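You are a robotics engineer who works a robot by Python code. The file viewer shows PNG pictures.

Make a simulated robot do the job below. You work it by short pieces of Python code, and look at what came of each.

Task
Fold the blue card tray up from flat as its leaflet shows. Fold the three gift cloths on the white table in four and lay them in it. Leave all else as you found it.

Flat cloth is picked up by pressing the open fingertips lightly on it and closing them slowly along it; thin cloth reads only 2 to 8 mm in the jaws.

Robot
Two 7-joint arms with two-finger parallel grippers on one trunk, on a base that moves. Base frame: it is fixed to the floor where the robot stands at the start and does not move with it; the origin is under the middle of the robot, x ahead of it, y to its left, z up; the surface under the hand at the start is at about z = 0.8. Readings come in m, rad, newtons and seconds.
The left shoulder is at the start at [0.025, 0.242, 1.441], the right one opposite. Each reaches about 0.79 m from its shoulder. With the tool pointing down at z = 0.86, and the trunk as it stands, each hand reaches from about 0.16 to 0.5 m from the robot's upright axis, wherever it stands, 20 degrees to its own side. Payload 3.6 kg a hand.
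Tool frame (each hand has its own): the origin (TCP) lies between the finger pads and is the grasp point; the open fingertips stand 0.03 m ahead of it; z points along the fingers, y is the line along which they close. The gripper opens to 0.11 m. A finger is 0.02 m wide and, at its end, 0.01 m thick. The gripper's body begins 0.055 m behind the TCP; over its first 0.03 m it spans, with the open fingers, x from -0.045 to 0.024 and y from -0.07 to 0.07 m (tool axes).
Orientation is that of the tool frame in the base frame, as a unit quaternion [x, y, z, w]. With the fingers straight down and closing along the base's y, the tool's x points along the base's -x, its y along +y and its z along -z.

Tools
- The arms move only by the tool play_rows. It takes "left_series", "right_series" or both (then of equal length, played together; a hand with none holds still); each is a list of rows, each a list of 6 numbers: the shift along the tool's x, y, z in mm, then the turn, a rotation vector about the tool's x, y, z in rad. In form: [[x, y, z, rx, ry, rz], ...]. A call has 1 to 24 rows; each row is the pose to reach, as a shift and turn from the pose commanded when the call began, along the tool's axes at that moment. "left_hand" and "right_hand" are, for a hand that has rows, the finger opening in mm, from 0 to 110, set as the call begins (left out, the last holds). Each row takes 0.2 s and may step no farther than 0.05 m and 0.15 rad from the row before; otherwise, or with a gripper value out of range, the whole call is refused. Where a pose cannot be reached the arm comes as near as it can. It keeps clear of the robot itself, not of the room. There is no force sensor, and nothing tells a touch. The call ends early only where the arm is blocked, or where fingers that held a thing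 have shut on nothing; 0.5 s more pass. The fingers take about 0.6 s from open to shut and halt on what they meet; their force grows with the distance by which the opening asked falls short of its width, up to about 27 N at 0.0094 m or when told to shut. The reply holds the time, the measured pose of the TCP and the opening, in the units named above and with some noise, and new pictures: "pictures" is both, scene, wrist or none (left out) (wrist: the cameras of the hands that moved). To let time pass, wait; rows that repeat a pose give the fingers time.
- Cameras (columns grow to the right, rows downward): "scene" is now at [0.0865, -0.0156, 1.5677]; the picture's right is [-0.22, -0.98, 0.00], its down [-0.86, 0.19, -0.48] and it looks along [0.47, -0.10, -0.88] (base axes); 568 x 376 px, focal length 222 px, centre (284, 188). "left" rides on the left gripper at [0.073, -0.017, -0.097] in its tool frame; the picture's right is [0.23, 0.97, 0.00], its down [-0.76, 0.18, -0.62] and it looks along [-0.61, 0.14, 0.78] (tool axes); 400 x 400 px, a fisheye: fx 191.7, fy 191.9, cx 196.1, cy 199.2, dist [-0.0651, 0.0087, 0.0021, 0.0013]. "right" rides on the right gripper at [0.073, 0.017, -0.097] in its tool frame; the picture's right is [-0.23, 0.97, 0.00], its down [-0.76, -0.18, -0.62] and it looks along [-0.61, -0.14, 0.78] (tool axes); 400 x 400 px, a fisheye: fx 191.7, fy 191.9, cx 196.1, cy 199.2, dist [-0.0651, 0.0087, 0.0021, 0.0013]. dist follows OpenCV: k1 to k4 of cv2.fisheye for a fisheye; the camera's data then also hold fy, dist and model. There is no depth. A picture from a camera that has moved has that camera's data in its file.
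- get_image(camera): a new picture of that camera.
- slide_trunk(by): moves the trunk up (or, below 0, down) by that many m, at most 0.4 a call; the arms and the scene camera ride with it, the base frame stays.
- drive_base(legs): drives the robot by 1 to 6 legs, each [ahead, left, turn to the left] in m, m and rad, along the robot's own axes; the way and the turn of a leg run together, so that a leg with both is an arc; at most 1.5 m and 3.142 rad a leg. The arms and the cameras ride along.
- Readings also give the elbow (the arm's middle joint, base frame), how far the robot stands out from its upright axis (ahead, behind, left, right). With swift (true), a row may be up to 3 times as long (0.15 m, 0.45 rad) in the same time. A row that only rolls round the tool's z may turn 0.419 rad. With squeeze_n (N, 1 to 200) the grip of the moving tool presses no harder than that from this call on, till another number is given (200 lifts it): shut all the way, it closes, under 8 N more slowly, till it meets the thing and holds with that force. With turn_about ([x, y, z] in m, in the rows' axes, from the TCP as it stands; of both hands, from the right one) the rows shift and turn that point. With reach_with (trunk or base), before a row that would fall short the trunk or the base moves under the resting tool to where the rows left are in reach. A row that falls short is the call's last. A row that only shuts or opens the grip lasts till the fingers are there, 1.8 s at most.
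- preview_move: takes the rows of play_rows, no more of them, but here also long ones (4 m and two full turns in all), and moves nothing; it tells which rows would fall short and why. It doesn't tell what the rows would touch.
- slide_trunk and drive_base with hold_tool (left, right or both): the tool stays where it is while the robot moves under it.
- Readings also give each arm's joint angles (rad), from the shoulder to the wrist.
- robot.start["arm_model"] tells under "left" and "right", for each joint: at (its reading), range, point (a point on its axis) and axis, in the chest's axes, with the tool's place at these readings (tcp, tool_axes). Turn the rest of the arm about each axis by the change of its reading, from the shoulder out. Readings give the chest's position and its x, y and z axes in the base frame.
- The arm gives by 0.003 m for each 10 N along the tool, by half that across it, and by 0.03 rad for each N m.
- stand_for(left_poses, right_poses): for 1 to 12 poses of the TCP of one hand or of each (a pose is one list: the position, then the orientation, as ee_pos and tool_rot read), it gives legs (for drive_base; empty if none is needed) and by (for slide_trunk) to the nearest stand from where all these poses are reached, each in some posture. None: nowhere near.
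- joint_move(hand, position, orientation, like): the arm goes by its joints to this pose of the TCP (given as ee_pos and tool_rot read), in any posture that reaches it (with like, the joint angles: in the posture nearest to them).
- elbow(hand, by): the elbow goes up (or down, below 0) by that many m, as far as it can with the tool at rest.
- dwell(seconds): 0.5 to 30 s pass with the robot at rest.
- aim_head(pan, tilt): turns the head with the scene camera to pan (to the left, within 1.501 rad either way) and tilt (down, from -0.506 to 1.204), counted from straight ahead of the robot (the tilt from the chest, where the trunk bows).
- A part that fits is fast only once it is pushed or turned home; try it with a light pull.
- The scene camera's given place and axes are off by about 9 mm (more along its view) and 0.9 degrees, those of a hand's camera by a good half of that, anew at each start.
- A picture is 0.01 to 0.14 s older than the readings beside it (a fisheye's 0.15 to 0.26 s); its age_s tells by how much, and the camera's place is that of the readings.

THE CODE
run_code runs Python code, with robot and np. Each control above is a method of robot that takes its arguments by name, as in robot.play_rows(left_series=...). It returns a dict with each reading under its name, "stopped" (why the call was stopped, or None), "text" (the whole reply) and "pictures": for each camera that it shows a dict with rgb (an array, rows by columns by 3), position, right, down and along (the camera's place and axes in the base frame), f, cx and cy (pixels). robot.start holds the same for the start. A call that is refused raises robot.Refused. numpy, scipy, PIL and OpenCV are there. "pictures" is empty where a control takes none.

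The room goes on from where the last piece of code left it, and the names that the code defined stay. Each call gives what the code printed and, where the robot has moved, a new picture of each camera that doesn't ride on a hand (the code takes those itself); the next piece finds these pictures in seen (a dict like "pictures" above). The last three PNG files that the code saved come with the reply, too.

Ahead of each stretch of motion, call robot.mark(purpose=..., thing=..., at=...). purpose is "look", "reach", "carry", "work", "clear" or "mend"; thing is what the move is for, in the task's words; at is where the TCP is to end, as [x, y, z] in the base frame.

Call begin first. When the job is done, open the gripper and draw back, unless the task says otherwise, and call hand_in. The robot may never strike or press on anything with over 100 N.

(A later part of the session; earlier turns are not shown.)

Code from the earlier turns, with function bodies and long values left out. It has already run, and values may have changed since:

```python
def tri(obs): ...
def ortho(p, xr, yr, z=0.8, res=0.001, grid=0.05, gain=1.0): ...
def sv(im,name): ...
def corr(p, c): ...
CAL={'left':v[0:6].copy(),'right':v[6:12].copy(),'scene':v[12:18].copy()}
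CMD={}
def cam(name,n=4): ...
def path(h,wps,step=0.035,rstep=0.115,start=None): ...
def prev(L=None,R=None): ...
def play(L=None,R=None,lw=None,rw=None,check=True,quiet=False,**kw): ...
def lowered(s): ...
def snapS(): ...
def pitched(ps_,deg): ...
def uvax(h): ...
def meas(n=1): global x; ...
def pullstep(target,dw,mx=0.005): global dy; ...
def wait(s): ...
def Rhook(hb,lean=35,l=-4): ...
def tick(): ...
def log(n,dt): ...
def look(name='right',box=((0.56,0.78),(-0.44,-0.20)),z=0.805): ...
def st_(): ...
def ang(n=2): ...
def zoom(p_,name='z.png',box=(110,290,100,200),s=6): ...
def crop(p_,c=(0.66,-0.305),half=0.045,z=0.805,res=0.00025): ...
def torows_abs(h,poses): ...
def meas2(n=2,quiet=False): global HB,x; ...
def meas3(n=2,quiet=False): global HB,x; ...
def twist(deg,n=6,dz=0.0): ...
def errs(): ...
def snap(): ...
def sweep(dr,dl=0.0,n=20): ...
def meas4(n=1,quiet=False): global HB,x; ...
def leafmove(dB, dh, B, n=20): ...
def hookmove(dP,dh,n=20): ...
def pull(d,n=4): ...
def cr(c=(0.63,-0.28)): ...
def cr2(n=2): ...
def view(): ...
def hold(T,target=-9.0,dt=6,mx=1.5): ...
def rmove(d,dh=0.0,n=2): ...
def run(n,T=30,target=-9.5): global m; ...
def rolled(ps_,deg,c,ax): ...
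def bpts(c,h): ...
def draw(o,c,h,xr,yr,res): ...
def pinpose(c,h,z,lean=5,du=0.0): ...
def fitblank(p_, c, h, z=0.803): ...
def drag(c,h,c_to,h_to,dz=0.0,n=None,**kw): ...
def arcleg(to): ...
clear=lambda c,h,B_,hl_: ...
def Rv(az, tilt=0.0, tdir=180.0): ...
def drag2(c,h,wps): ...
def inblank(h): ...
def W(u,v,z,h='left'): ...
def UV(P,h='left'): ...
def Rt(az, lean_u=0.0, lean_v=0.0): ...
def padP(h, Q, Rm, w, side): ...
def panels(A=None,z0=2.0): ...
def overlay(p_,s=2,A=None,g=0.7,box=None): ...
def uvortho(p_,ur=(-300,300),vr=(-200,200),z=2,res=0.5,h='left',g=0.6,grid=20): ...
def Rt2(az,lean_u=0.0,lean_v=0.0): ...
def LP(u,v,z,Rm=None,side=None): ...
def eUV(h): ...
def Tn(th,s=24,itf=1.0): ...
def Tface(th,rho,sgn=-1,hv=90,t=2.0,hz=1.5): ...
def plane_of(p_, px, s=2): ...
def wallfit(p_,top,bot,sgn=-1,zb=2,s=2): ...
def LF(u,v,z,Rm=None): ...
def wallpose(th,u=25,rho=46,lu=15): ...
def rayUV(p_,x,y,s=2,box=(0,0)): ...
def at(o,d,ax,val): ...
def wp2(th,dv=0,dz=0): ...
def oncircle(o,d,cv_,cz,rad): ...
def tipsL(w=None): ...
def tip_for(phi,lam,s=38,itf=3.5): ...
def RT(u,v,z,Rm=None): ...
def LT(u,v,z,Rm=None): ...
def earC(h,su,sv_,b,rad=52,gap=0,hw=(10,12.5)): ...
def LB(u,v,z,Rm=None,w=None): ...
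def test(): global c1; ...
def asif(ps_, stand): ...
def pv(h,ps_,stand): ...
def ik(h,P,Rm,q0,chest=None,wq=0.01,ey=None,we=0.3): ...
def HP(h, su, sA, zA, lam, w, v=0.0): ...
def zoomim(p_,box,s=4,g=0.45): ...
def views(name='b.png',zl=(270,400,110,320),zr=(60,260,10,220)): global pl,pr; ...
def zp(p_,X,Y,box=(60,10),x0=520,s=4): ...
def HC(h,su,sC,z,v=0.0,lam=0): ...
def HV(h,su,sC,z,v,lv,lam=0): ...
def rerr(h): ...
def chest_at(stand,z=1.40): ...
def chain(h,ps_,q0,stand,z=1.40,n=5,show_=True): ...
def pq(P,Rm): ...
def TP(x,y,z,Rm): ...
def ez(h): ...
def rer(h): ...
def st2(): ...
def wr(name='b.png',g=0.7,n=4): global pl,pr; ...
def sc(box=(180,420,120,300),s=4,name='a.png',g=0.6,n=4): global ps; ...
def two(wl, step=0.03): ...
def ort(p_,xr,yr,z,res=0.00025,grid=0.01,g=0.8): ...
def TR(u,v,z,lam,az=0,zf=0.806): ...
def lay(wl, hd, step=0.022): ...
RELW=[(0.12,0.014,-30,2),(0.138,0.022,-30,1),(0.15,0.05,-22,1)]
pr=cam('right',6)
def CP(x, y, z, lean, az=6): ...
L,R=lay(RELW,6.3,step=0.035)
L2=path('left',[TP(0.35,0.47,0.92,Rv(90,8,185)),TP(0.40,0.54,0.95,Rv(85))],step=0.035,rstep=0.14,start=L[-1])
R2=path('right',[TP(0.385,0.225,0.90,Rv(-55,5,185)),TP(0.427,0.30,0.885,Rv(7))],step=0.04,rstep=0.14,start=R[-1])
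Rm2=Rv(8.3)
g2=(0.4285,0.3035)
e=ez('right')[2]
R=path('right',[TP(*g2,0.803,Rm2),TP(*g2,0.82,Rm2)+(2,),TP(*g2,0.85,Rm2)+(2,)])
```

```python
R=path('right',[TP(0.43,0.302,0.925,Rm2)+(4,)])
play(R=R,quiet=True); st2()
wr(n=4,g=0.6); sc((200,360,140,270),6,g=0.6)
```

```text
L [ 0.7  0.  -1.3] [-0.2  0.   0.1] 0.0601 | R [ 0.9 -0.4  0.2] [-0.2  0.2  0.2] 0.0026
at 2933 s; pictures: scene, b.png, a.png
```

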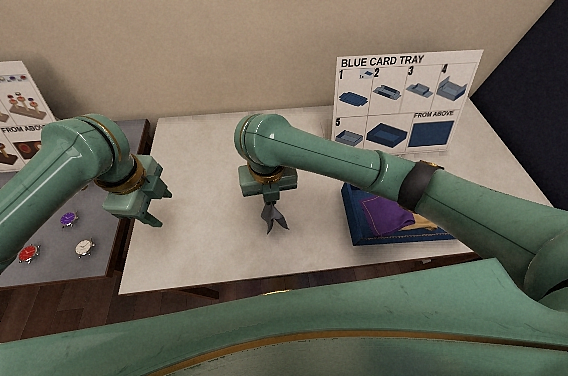

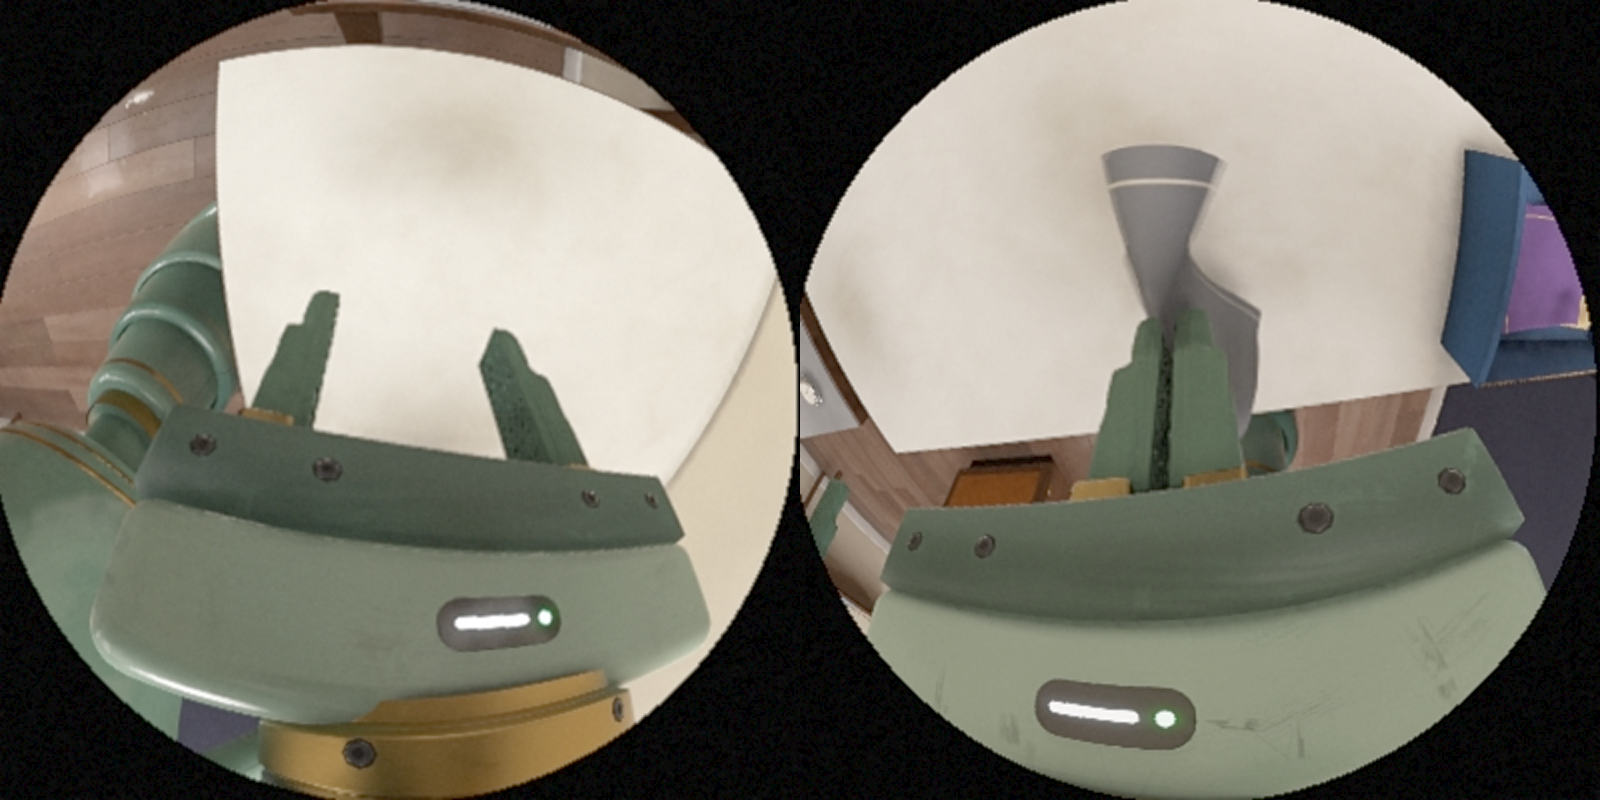

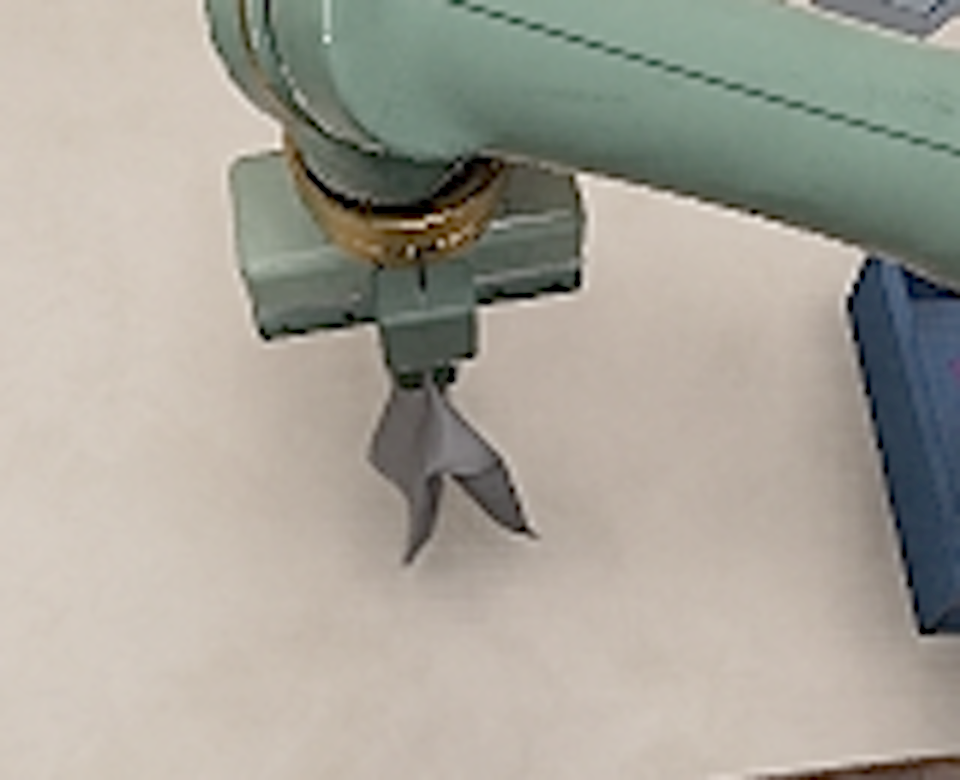

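```python
R1=path('right',[TP(0.433,0.27,0.975,Rv(7))+(2,),TP(0.438,0.19,0.99,Rv(5))+(2,),TR(-110,0,184,0),TR(0,0,178,0),TR(38,0,160,0)+(2,),TR(42,0,122,0)+(2,)],step=0.032)
print(len(R1),prev(None,R1))
robot.mark(purpose='carry',thing='grey gift cloth',at=TR(-80,0,26,-20)[0].tolist())
play(R=R1,quiet=True); st2()
wr(n=4,g=0.5); sc((320,490,140,270),6,g=0.5)
```

```text
18 every row is in reach
L [ 0.9  0.5 -0.7] [-0.2  0.   0.1] 0.0601 | R [ 1.9 -0.8  0.1] [-0.1  0.2 -0.1] 0.0026
at 2938 s; pictures: scene, b.png, a.png
```

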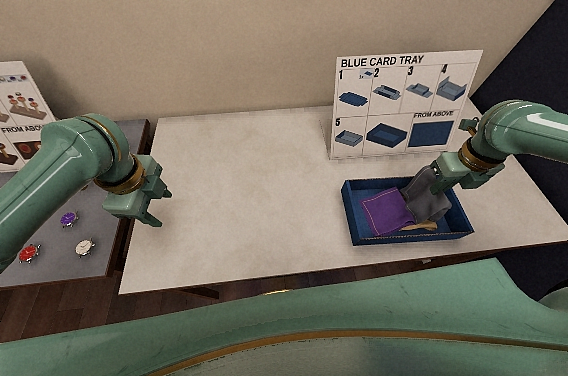

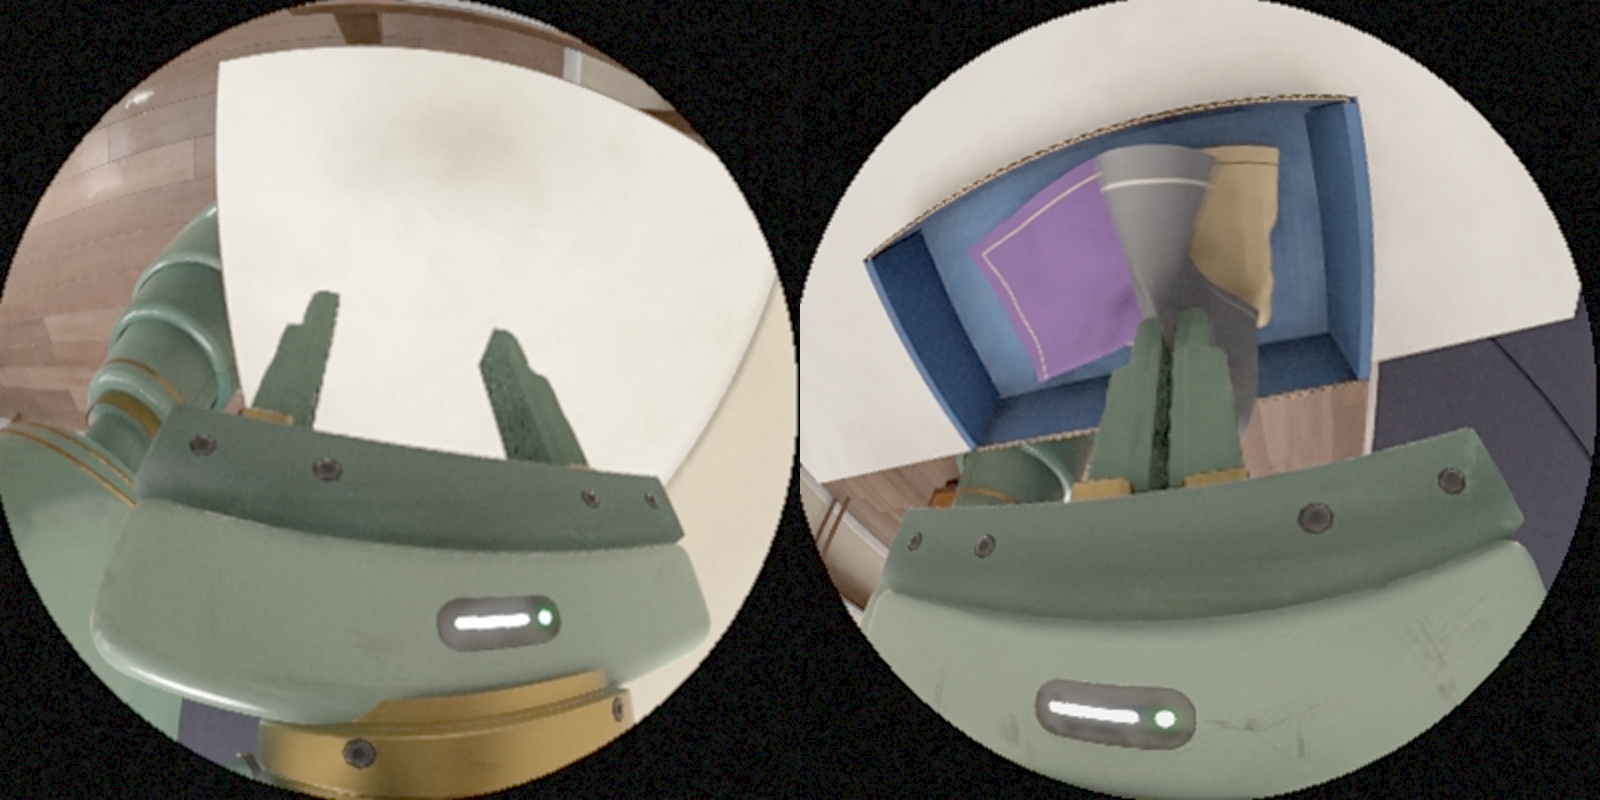

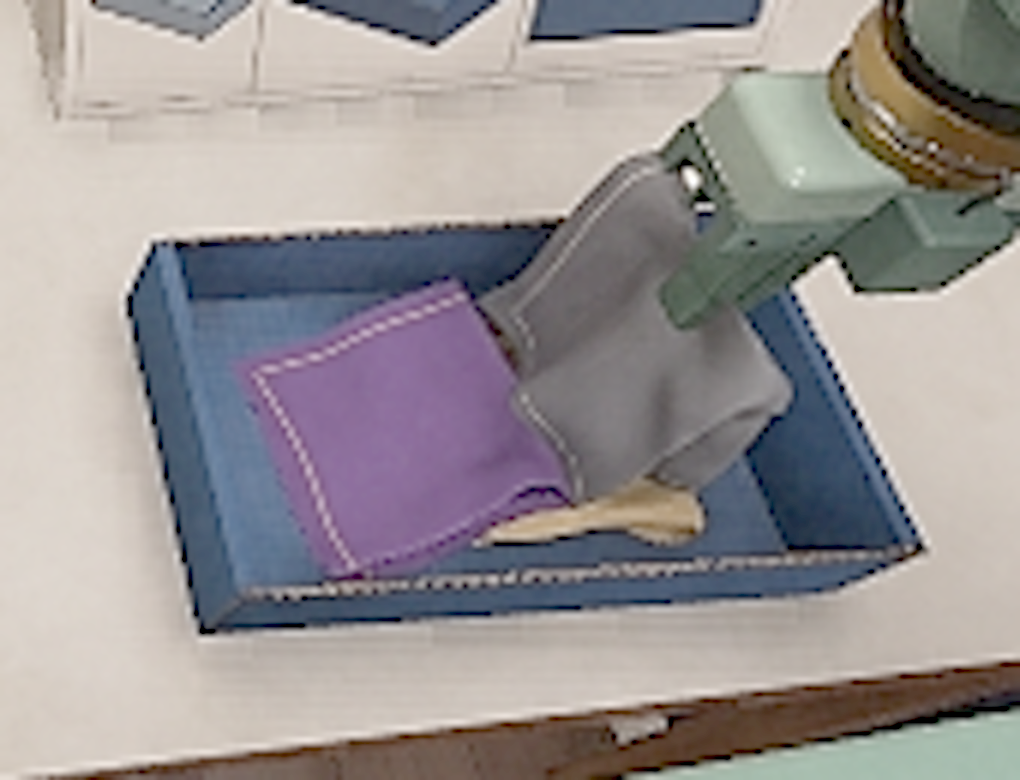

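```python
R=path('right',[TR(36,0,106,-3),TR(14,0,94,-8),TR(-10,0,78,-12),TR(-34,0,60,-16),TR(-56,0,43,-19),TR(-76,0,29,-20)],step=0.018)
print(len(R),prev(None,R))
play(R=R,quiet=True); st2()
wr(n=6,g=0.5); ps=cam('scene',12)
sv(zoomim(ps,(335,480,165,255),7,0.6),'a.png')
sv(ort(pr,(0.33,0.56),(-0.22,0.08),0.825,0.0003,g=0.6),'c.png')
```

```text
11 every row is in reach
L [ 1.   0.8 -0.7] [-0.2  0.   0.1] 0.0601 | R [ 1.7 -0.7 -0.7] [-0.2  0.1 -0.2] 0.0026
at 2941 s; pictures: scene, b.png, a.png, c.png
```

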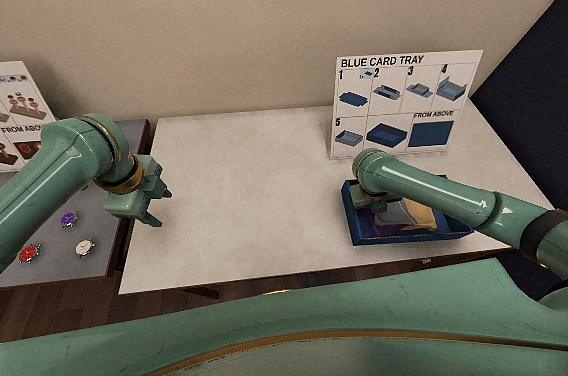

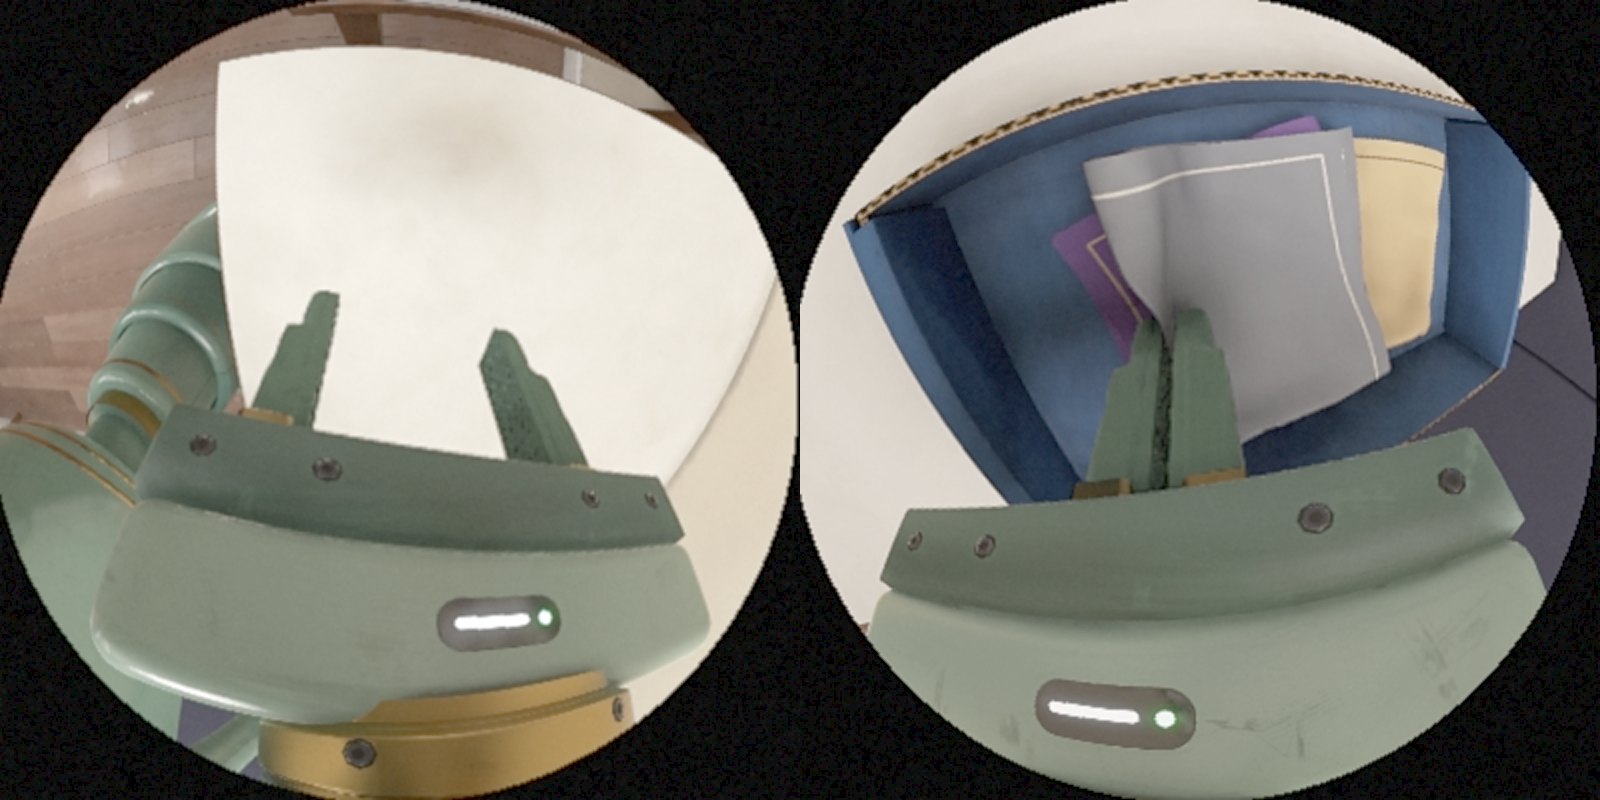

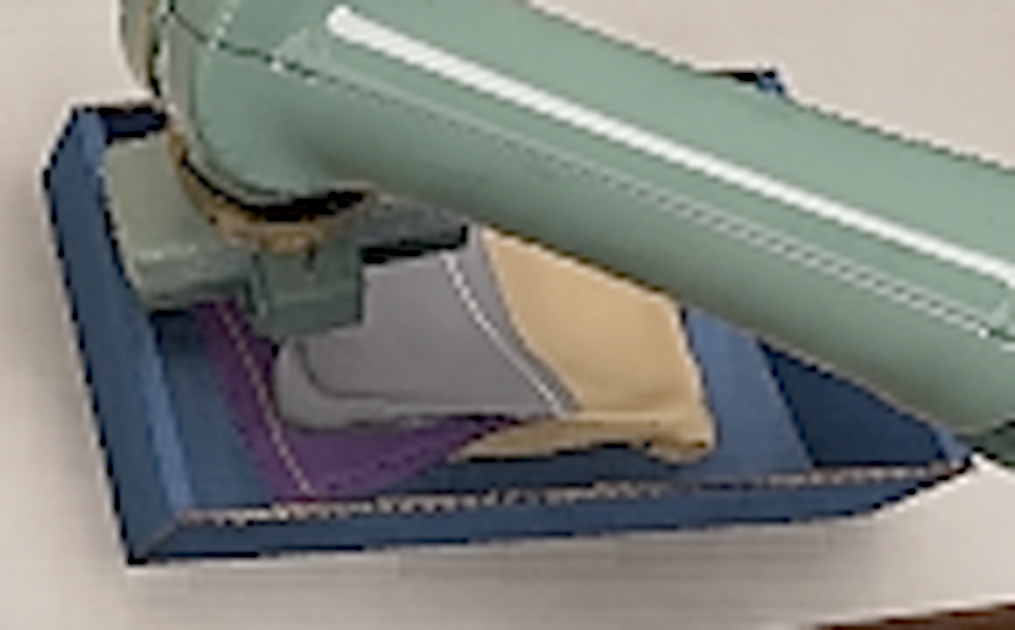

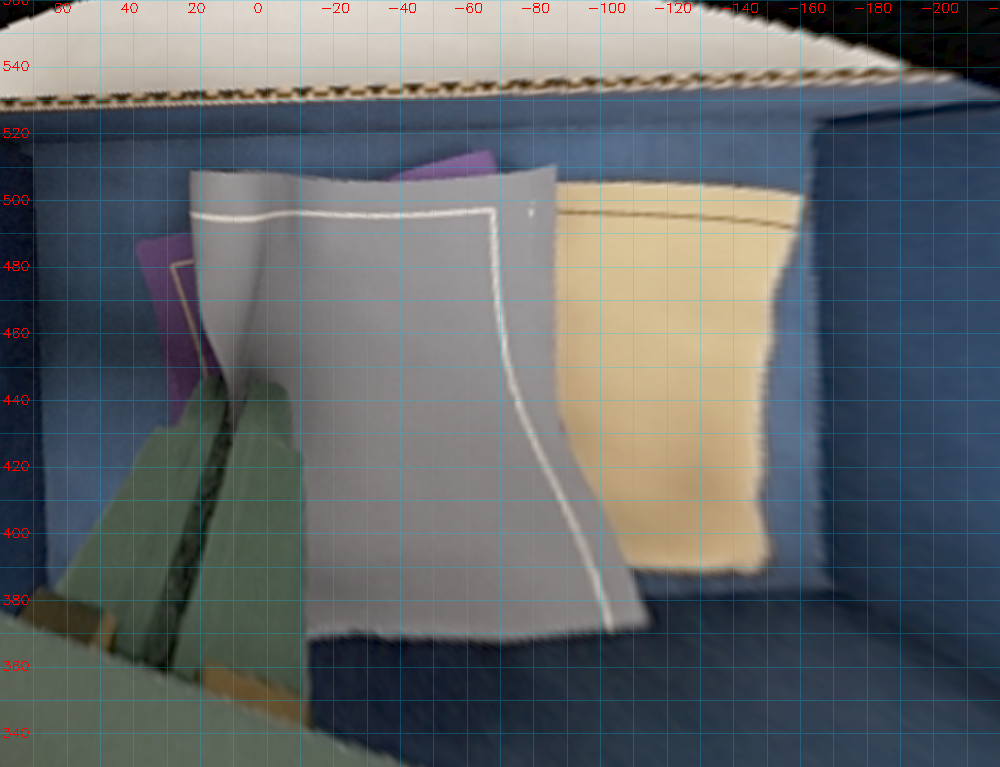

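```python
R=path('right',[TR(-76,0,29,-20)+(2,),TR(-90,0,38,-18),TR(-98,0,62,-12),TR(-85,0,105,-4),TR(-30,-10,135,0)],step=0.03)
robot.mark(purpose='clear',thing='grey gift cloth',at=R[-1][0].tolist())
play(R=R,rw=22,quiet=True); st2()
wr(n=6,g=0.5); ps=cam('scene',12)
sv(zoomim(ps,(335,480,165,255),7,0.6),'a.png')
sv(ort(pr,(0.33,0.56),(-0.22,0.08),0.825,0.0003,g=0.6),'c.png')
```

```text
L [ 0.6  0.4 -0.5] [-0.2  0.   0.1] 0.0601 | R [ 1.9 -0.6  0.2] [-0.1 -0.2  0.1] 0.0216
at 2943 s; pictures: scene, b.png, a.png, c.png
```

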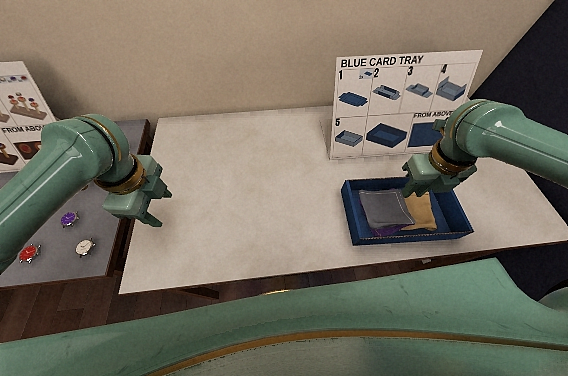

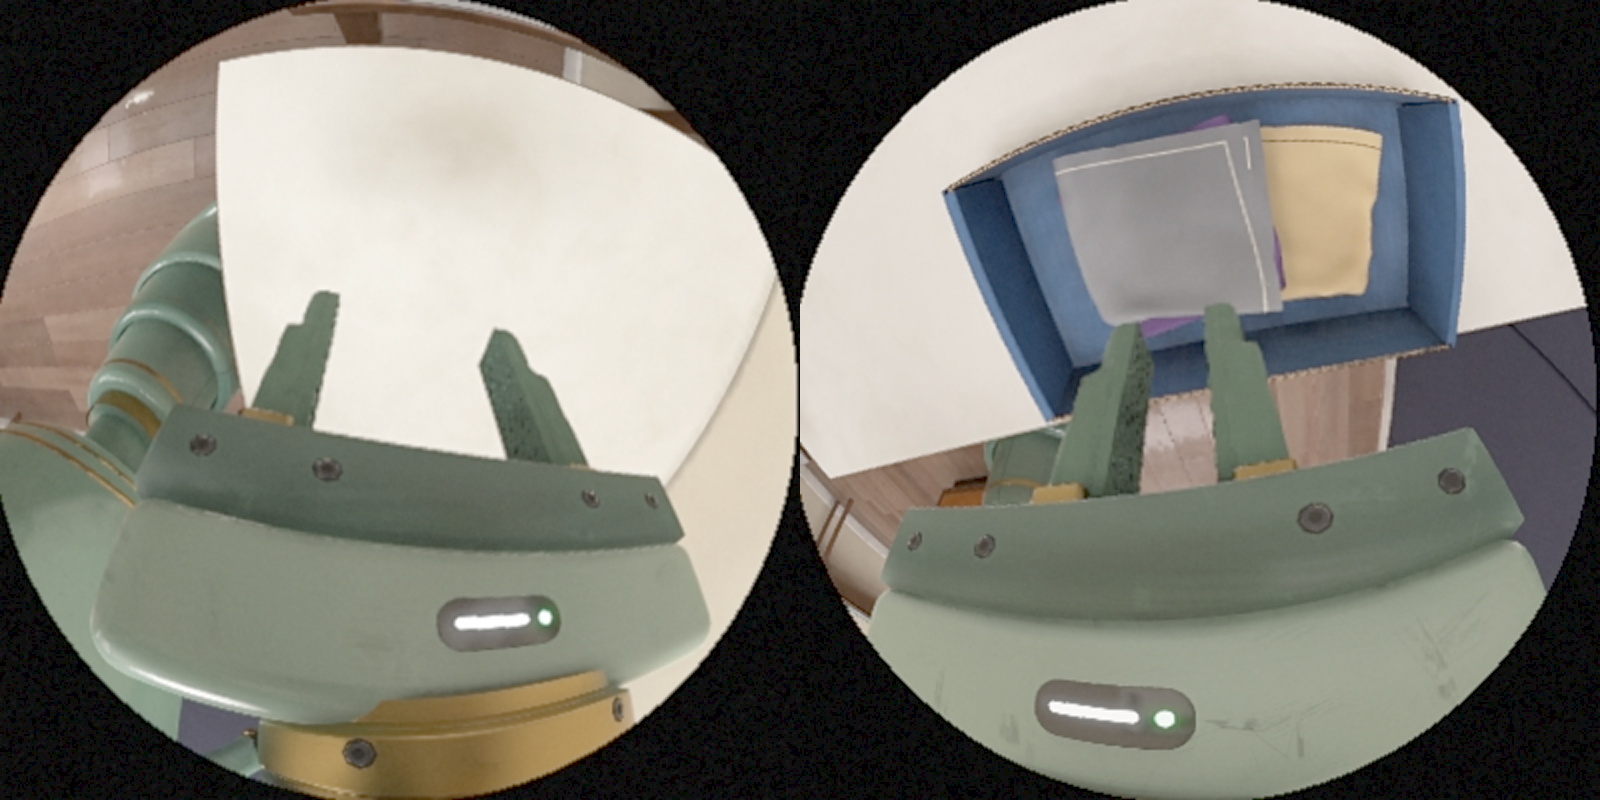

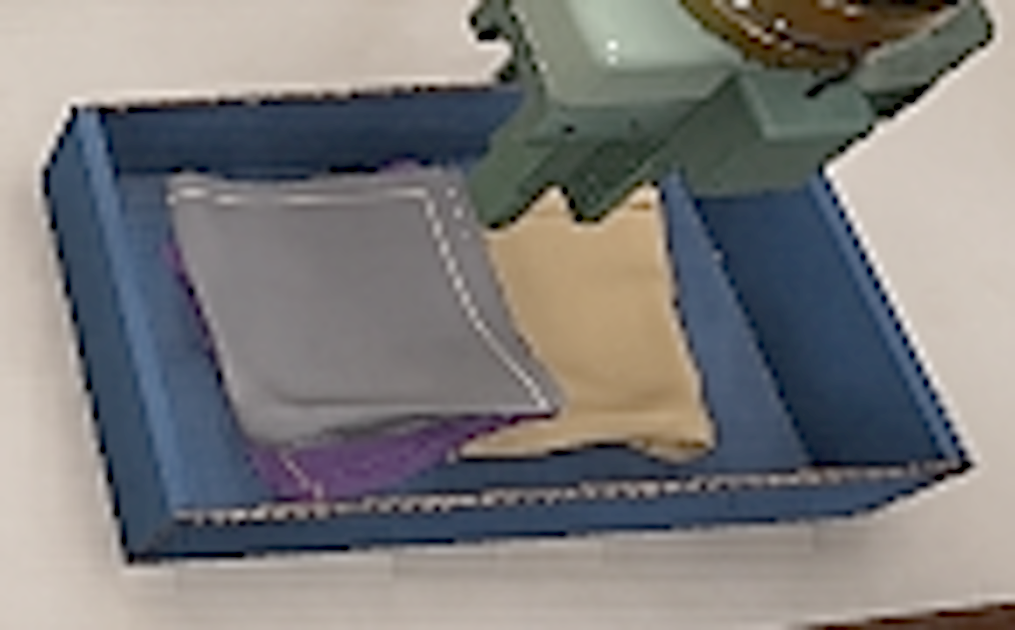

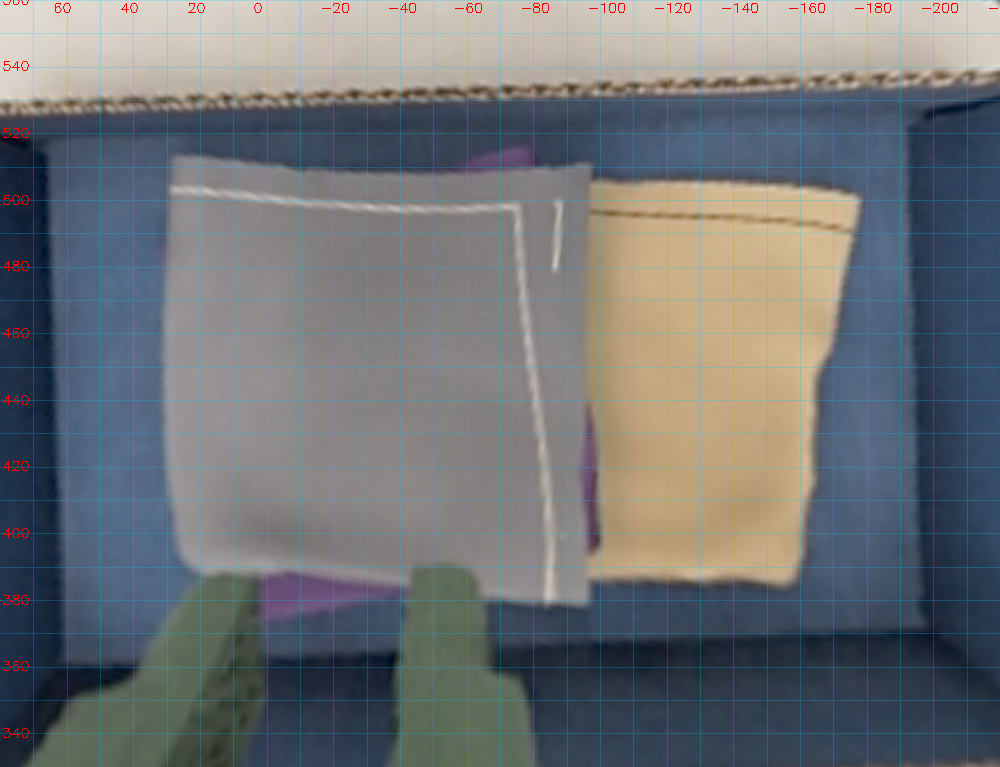

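```python
pr=cam('right',12); ps=cam('scene',16)
# grey corners: scene zoom pixels -> picture pixels
S=lambda x,y:(335+x/7-0.43,165+y/7-0.43); Rr=lambda x,y:((x-800)/2-0.25,y/2-0.25)
for nm,a,b in(('grey near right',S(562,414),Rr(1282,312)),('grey far left',S(167,176),Rr(1055,158)),('rim far left',S(96,107),Rr(951,187)),('rim near right',S(968,464),Rr(1452,347))):
    X,e=tri([(ps,*a),(pr,*b)]); print(nm,np.round(X,3),np.round(e,4))
sv(np.hstack([zoomim(pr,(65,175,75,220),6,0.45),zoomim(pr,(260,345,40,185),6,0.45)]),'b.png')
p0=corr(robot.start['pictures']['scene'],CAL['scene'])
sv(np.vstack([ortho(p0,(0.25,0.98),(-0.62,1.05),0.802,0.0013,0.1),ortho(ps,(0.25,0.98),(-0.62,1.05),0.802,0.0013,0.1)]),'c.png')
sv(zoomim(ps,(325,490,40,165),7,0.8),'a.png')
```

```text
grey near right [ 0.388 -0.089  0.841] [0.0049 0.0049]
grey far left [0.515 0.033 0.808] [0.0007 0.0007]
rim far left [0.52  0.079 0.864] [0.0014 0.0014]
rim near right [ 0.359 -0.215  0.864] [0.0037 0.0037]
at 2943 s; pictures: b.png, c.png, a.png
```

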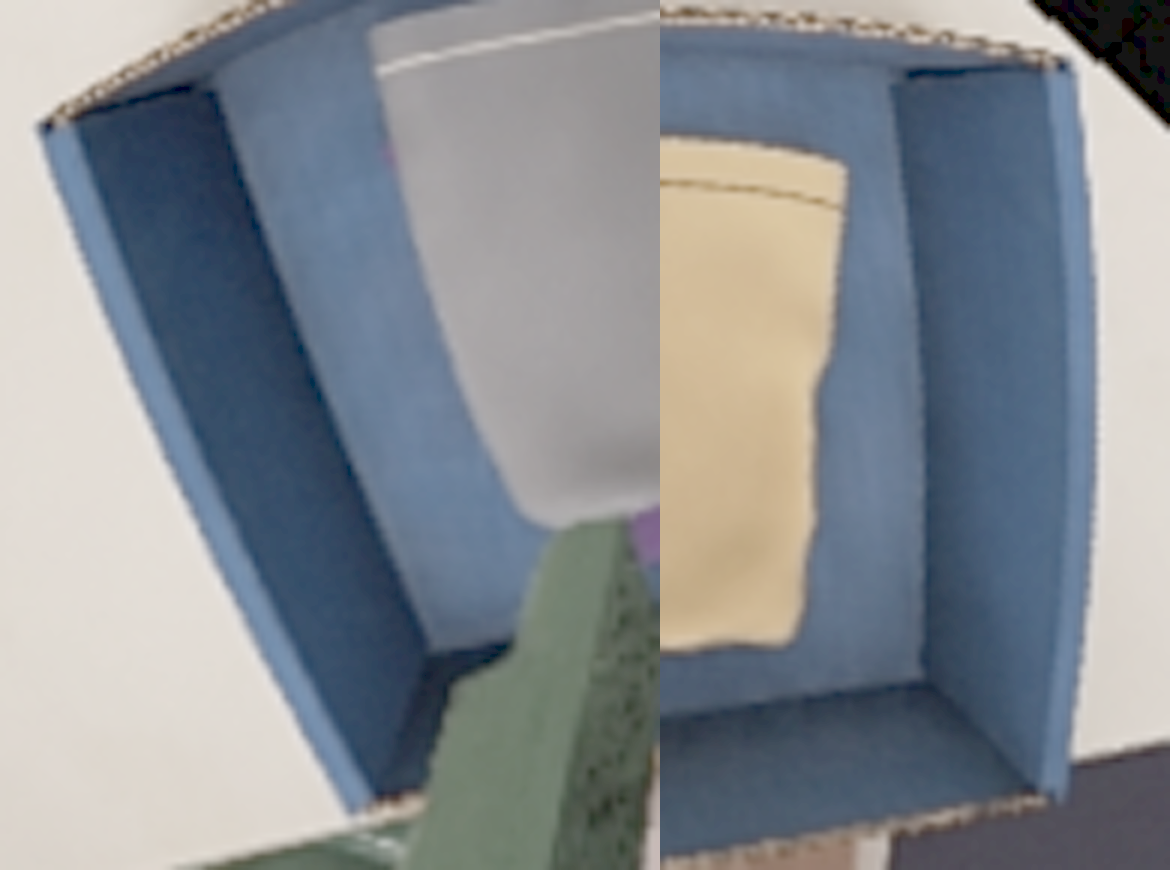

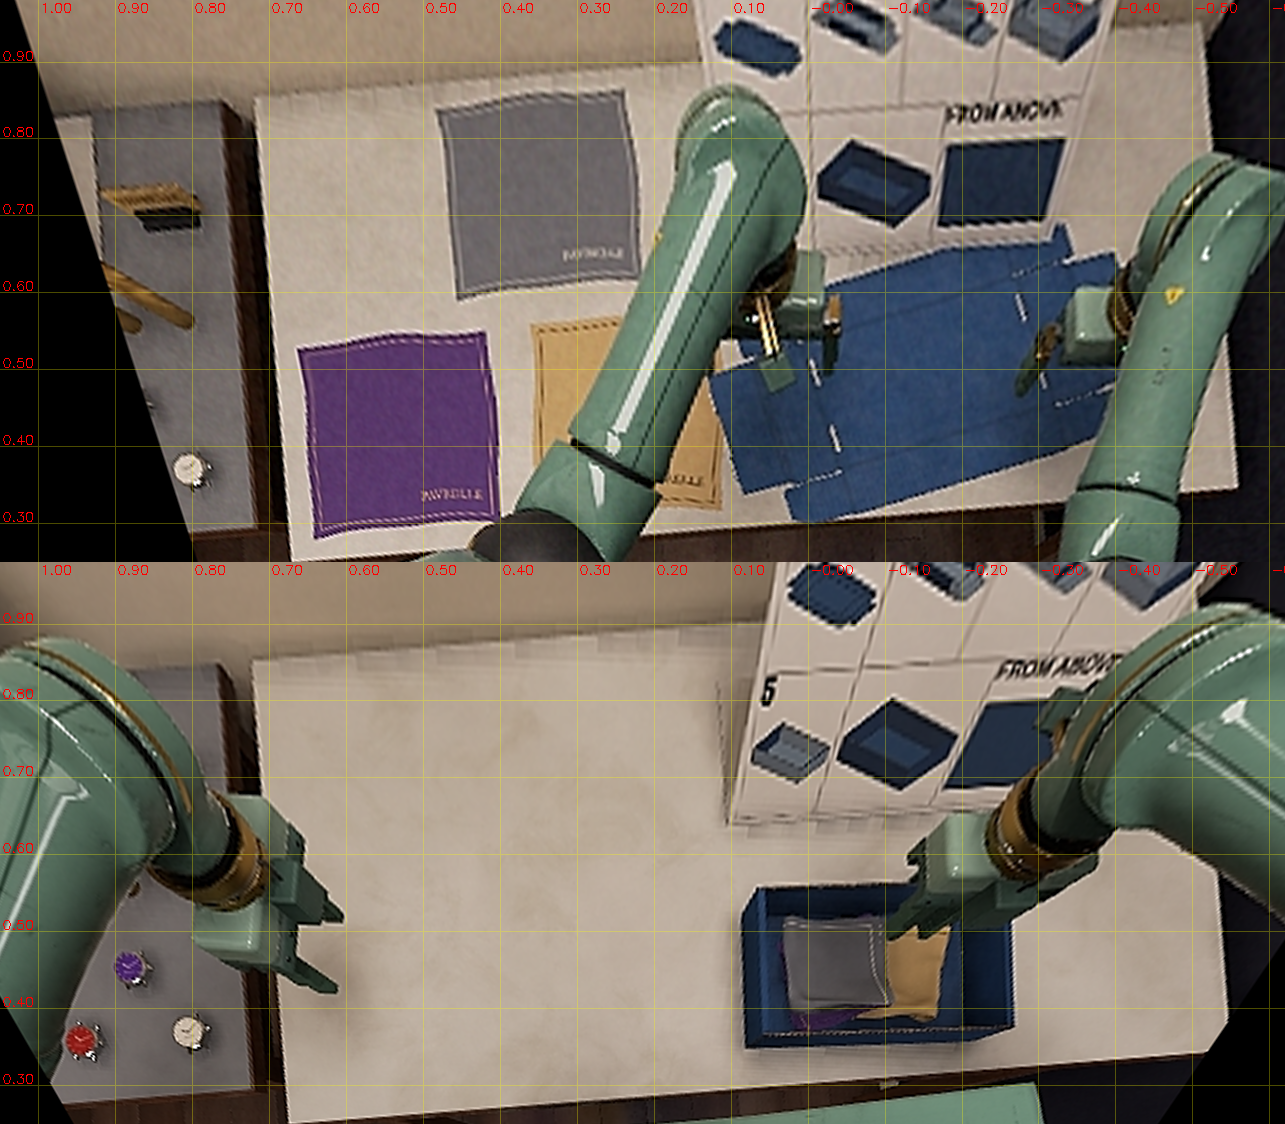

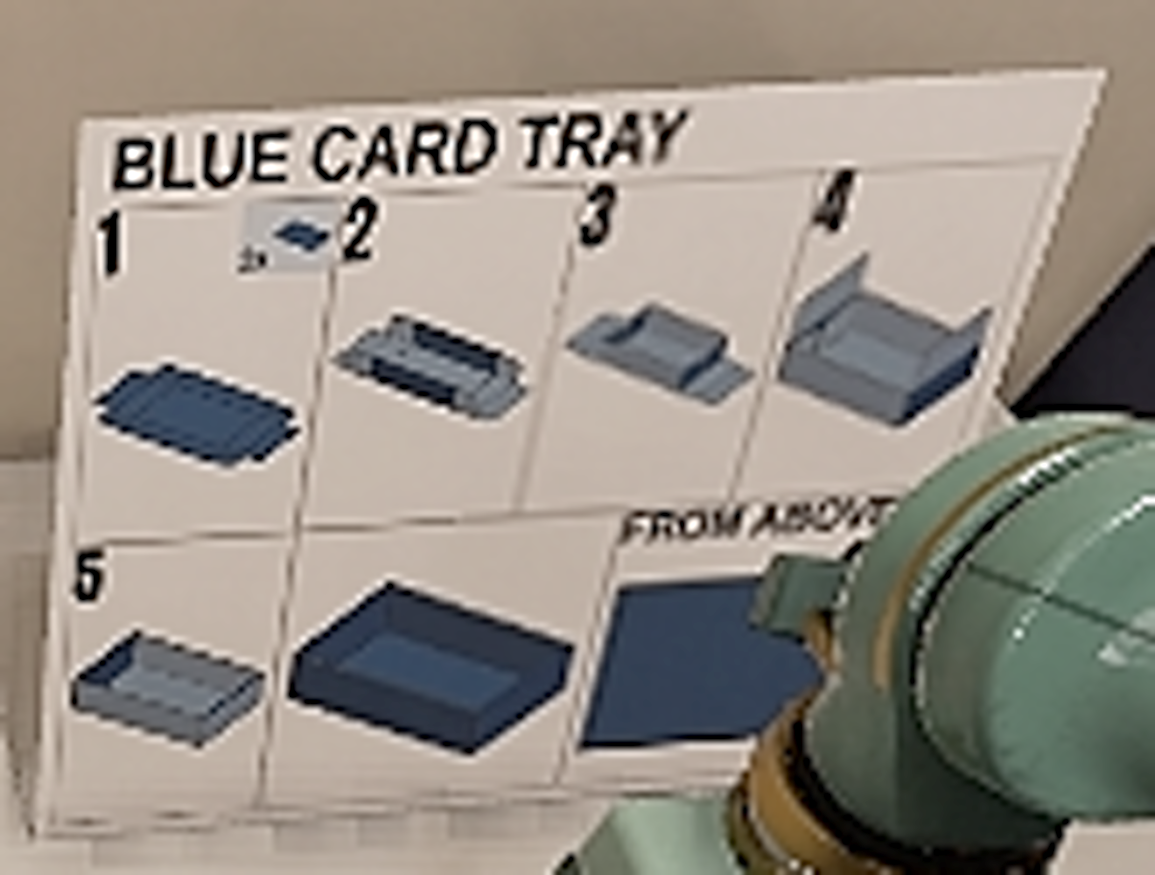

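```python
R=path('right',[TP(0.36,-0.09,1.02,Rv(0))],step=0.035)
L=path('left',[TP(0.33,0.53,1.02,Rv(85))+(len(R),)],step=0.035)
print(prev(L,R))
robot.mark(purpose='clear',thing='blue card tray with the gift cloths',at=R[-1][0].tolist())
play(L=L,R=R,lw=110,rw=110,squeeze_n=200)
wr(n=6,g=0.5); ps=cam('scene',12)
sv(zoomim(ps,(320,500,140,265),6,0.6),'a.png')
```

```text
every row is in reach
left [0.3315 0.5301 1.0486] err mm [ 1.5  0.1 -1.4] rot err [ 0.    -0.     0.001] w 0.11 elbow [0.2098, 0.7811, 1.158] q [0.862, 0.976, -0.902, 2.51, 2.22, -2.41, 0.483]
right [ 0.3628 -0.0913  1.0495] err mm [ 2.8 -1.3 -0.5] rot err [ 0.004 -0.004  0.004] w 0.1099 elbow [0.181, -0.247, 1.4049] q [0.3, 2.028, -0.679, 2.48, 1.838, -1.124, -2.004]
t 2944.6 stopped None base [0.0738, 0.2706, 0.122] out [0.36, 0.32, 0.56, 0.61] chest [0.1023, 0.2762, 1.283]
at 2945 s; pictures: scene, b.png, a.png
```

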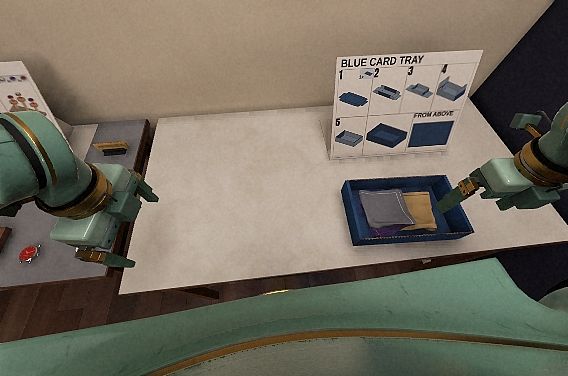

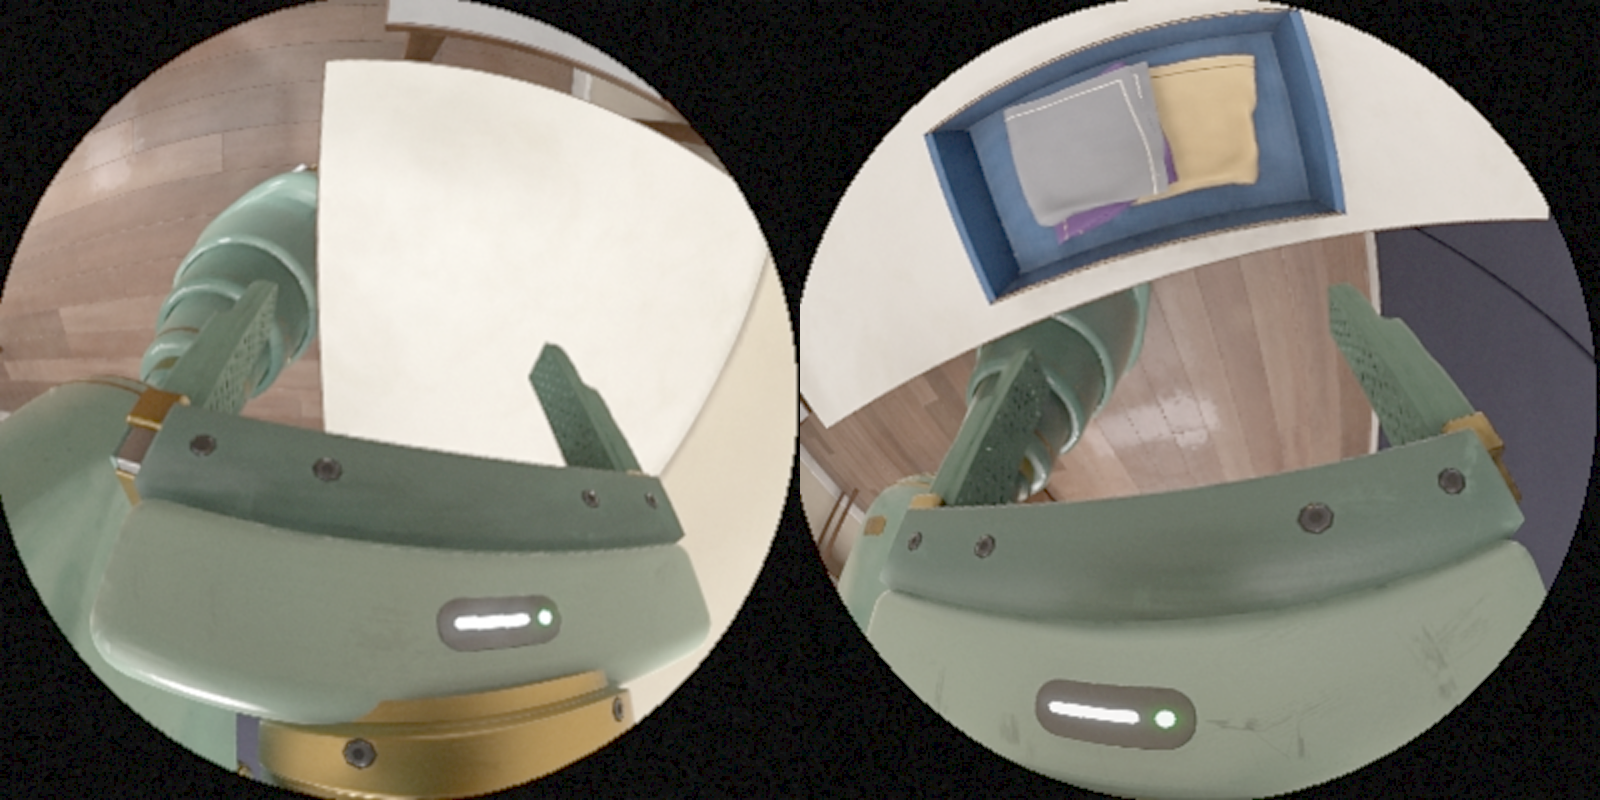

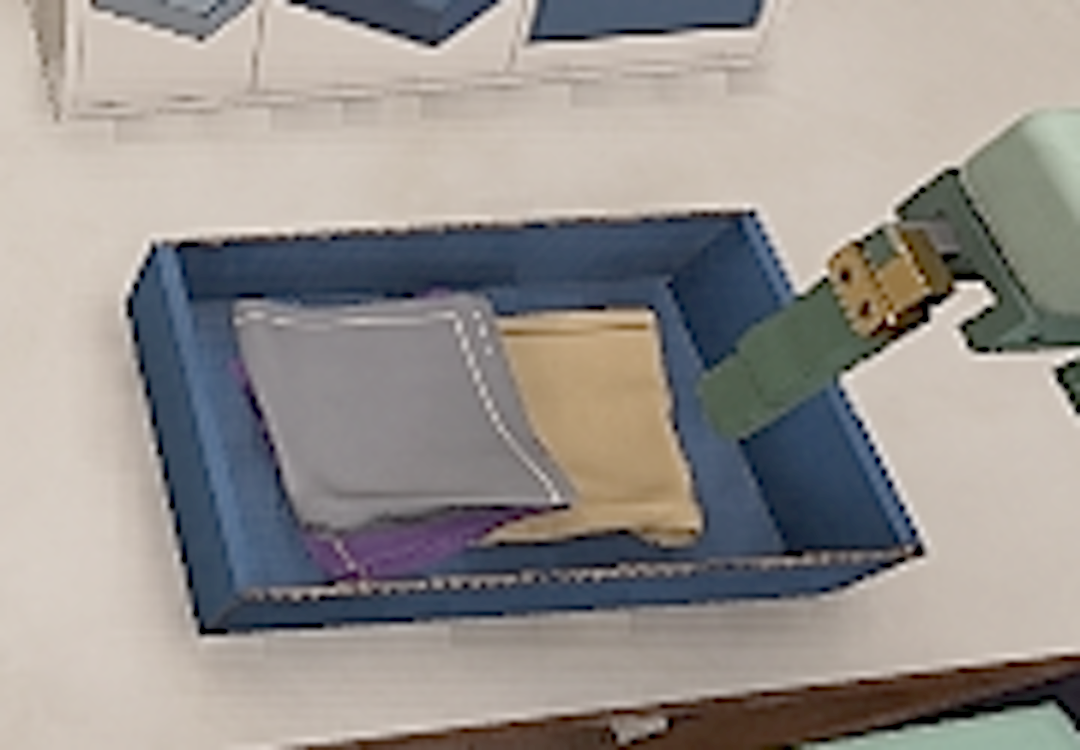

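Request:
hand_in()

```text
Handed in.
```

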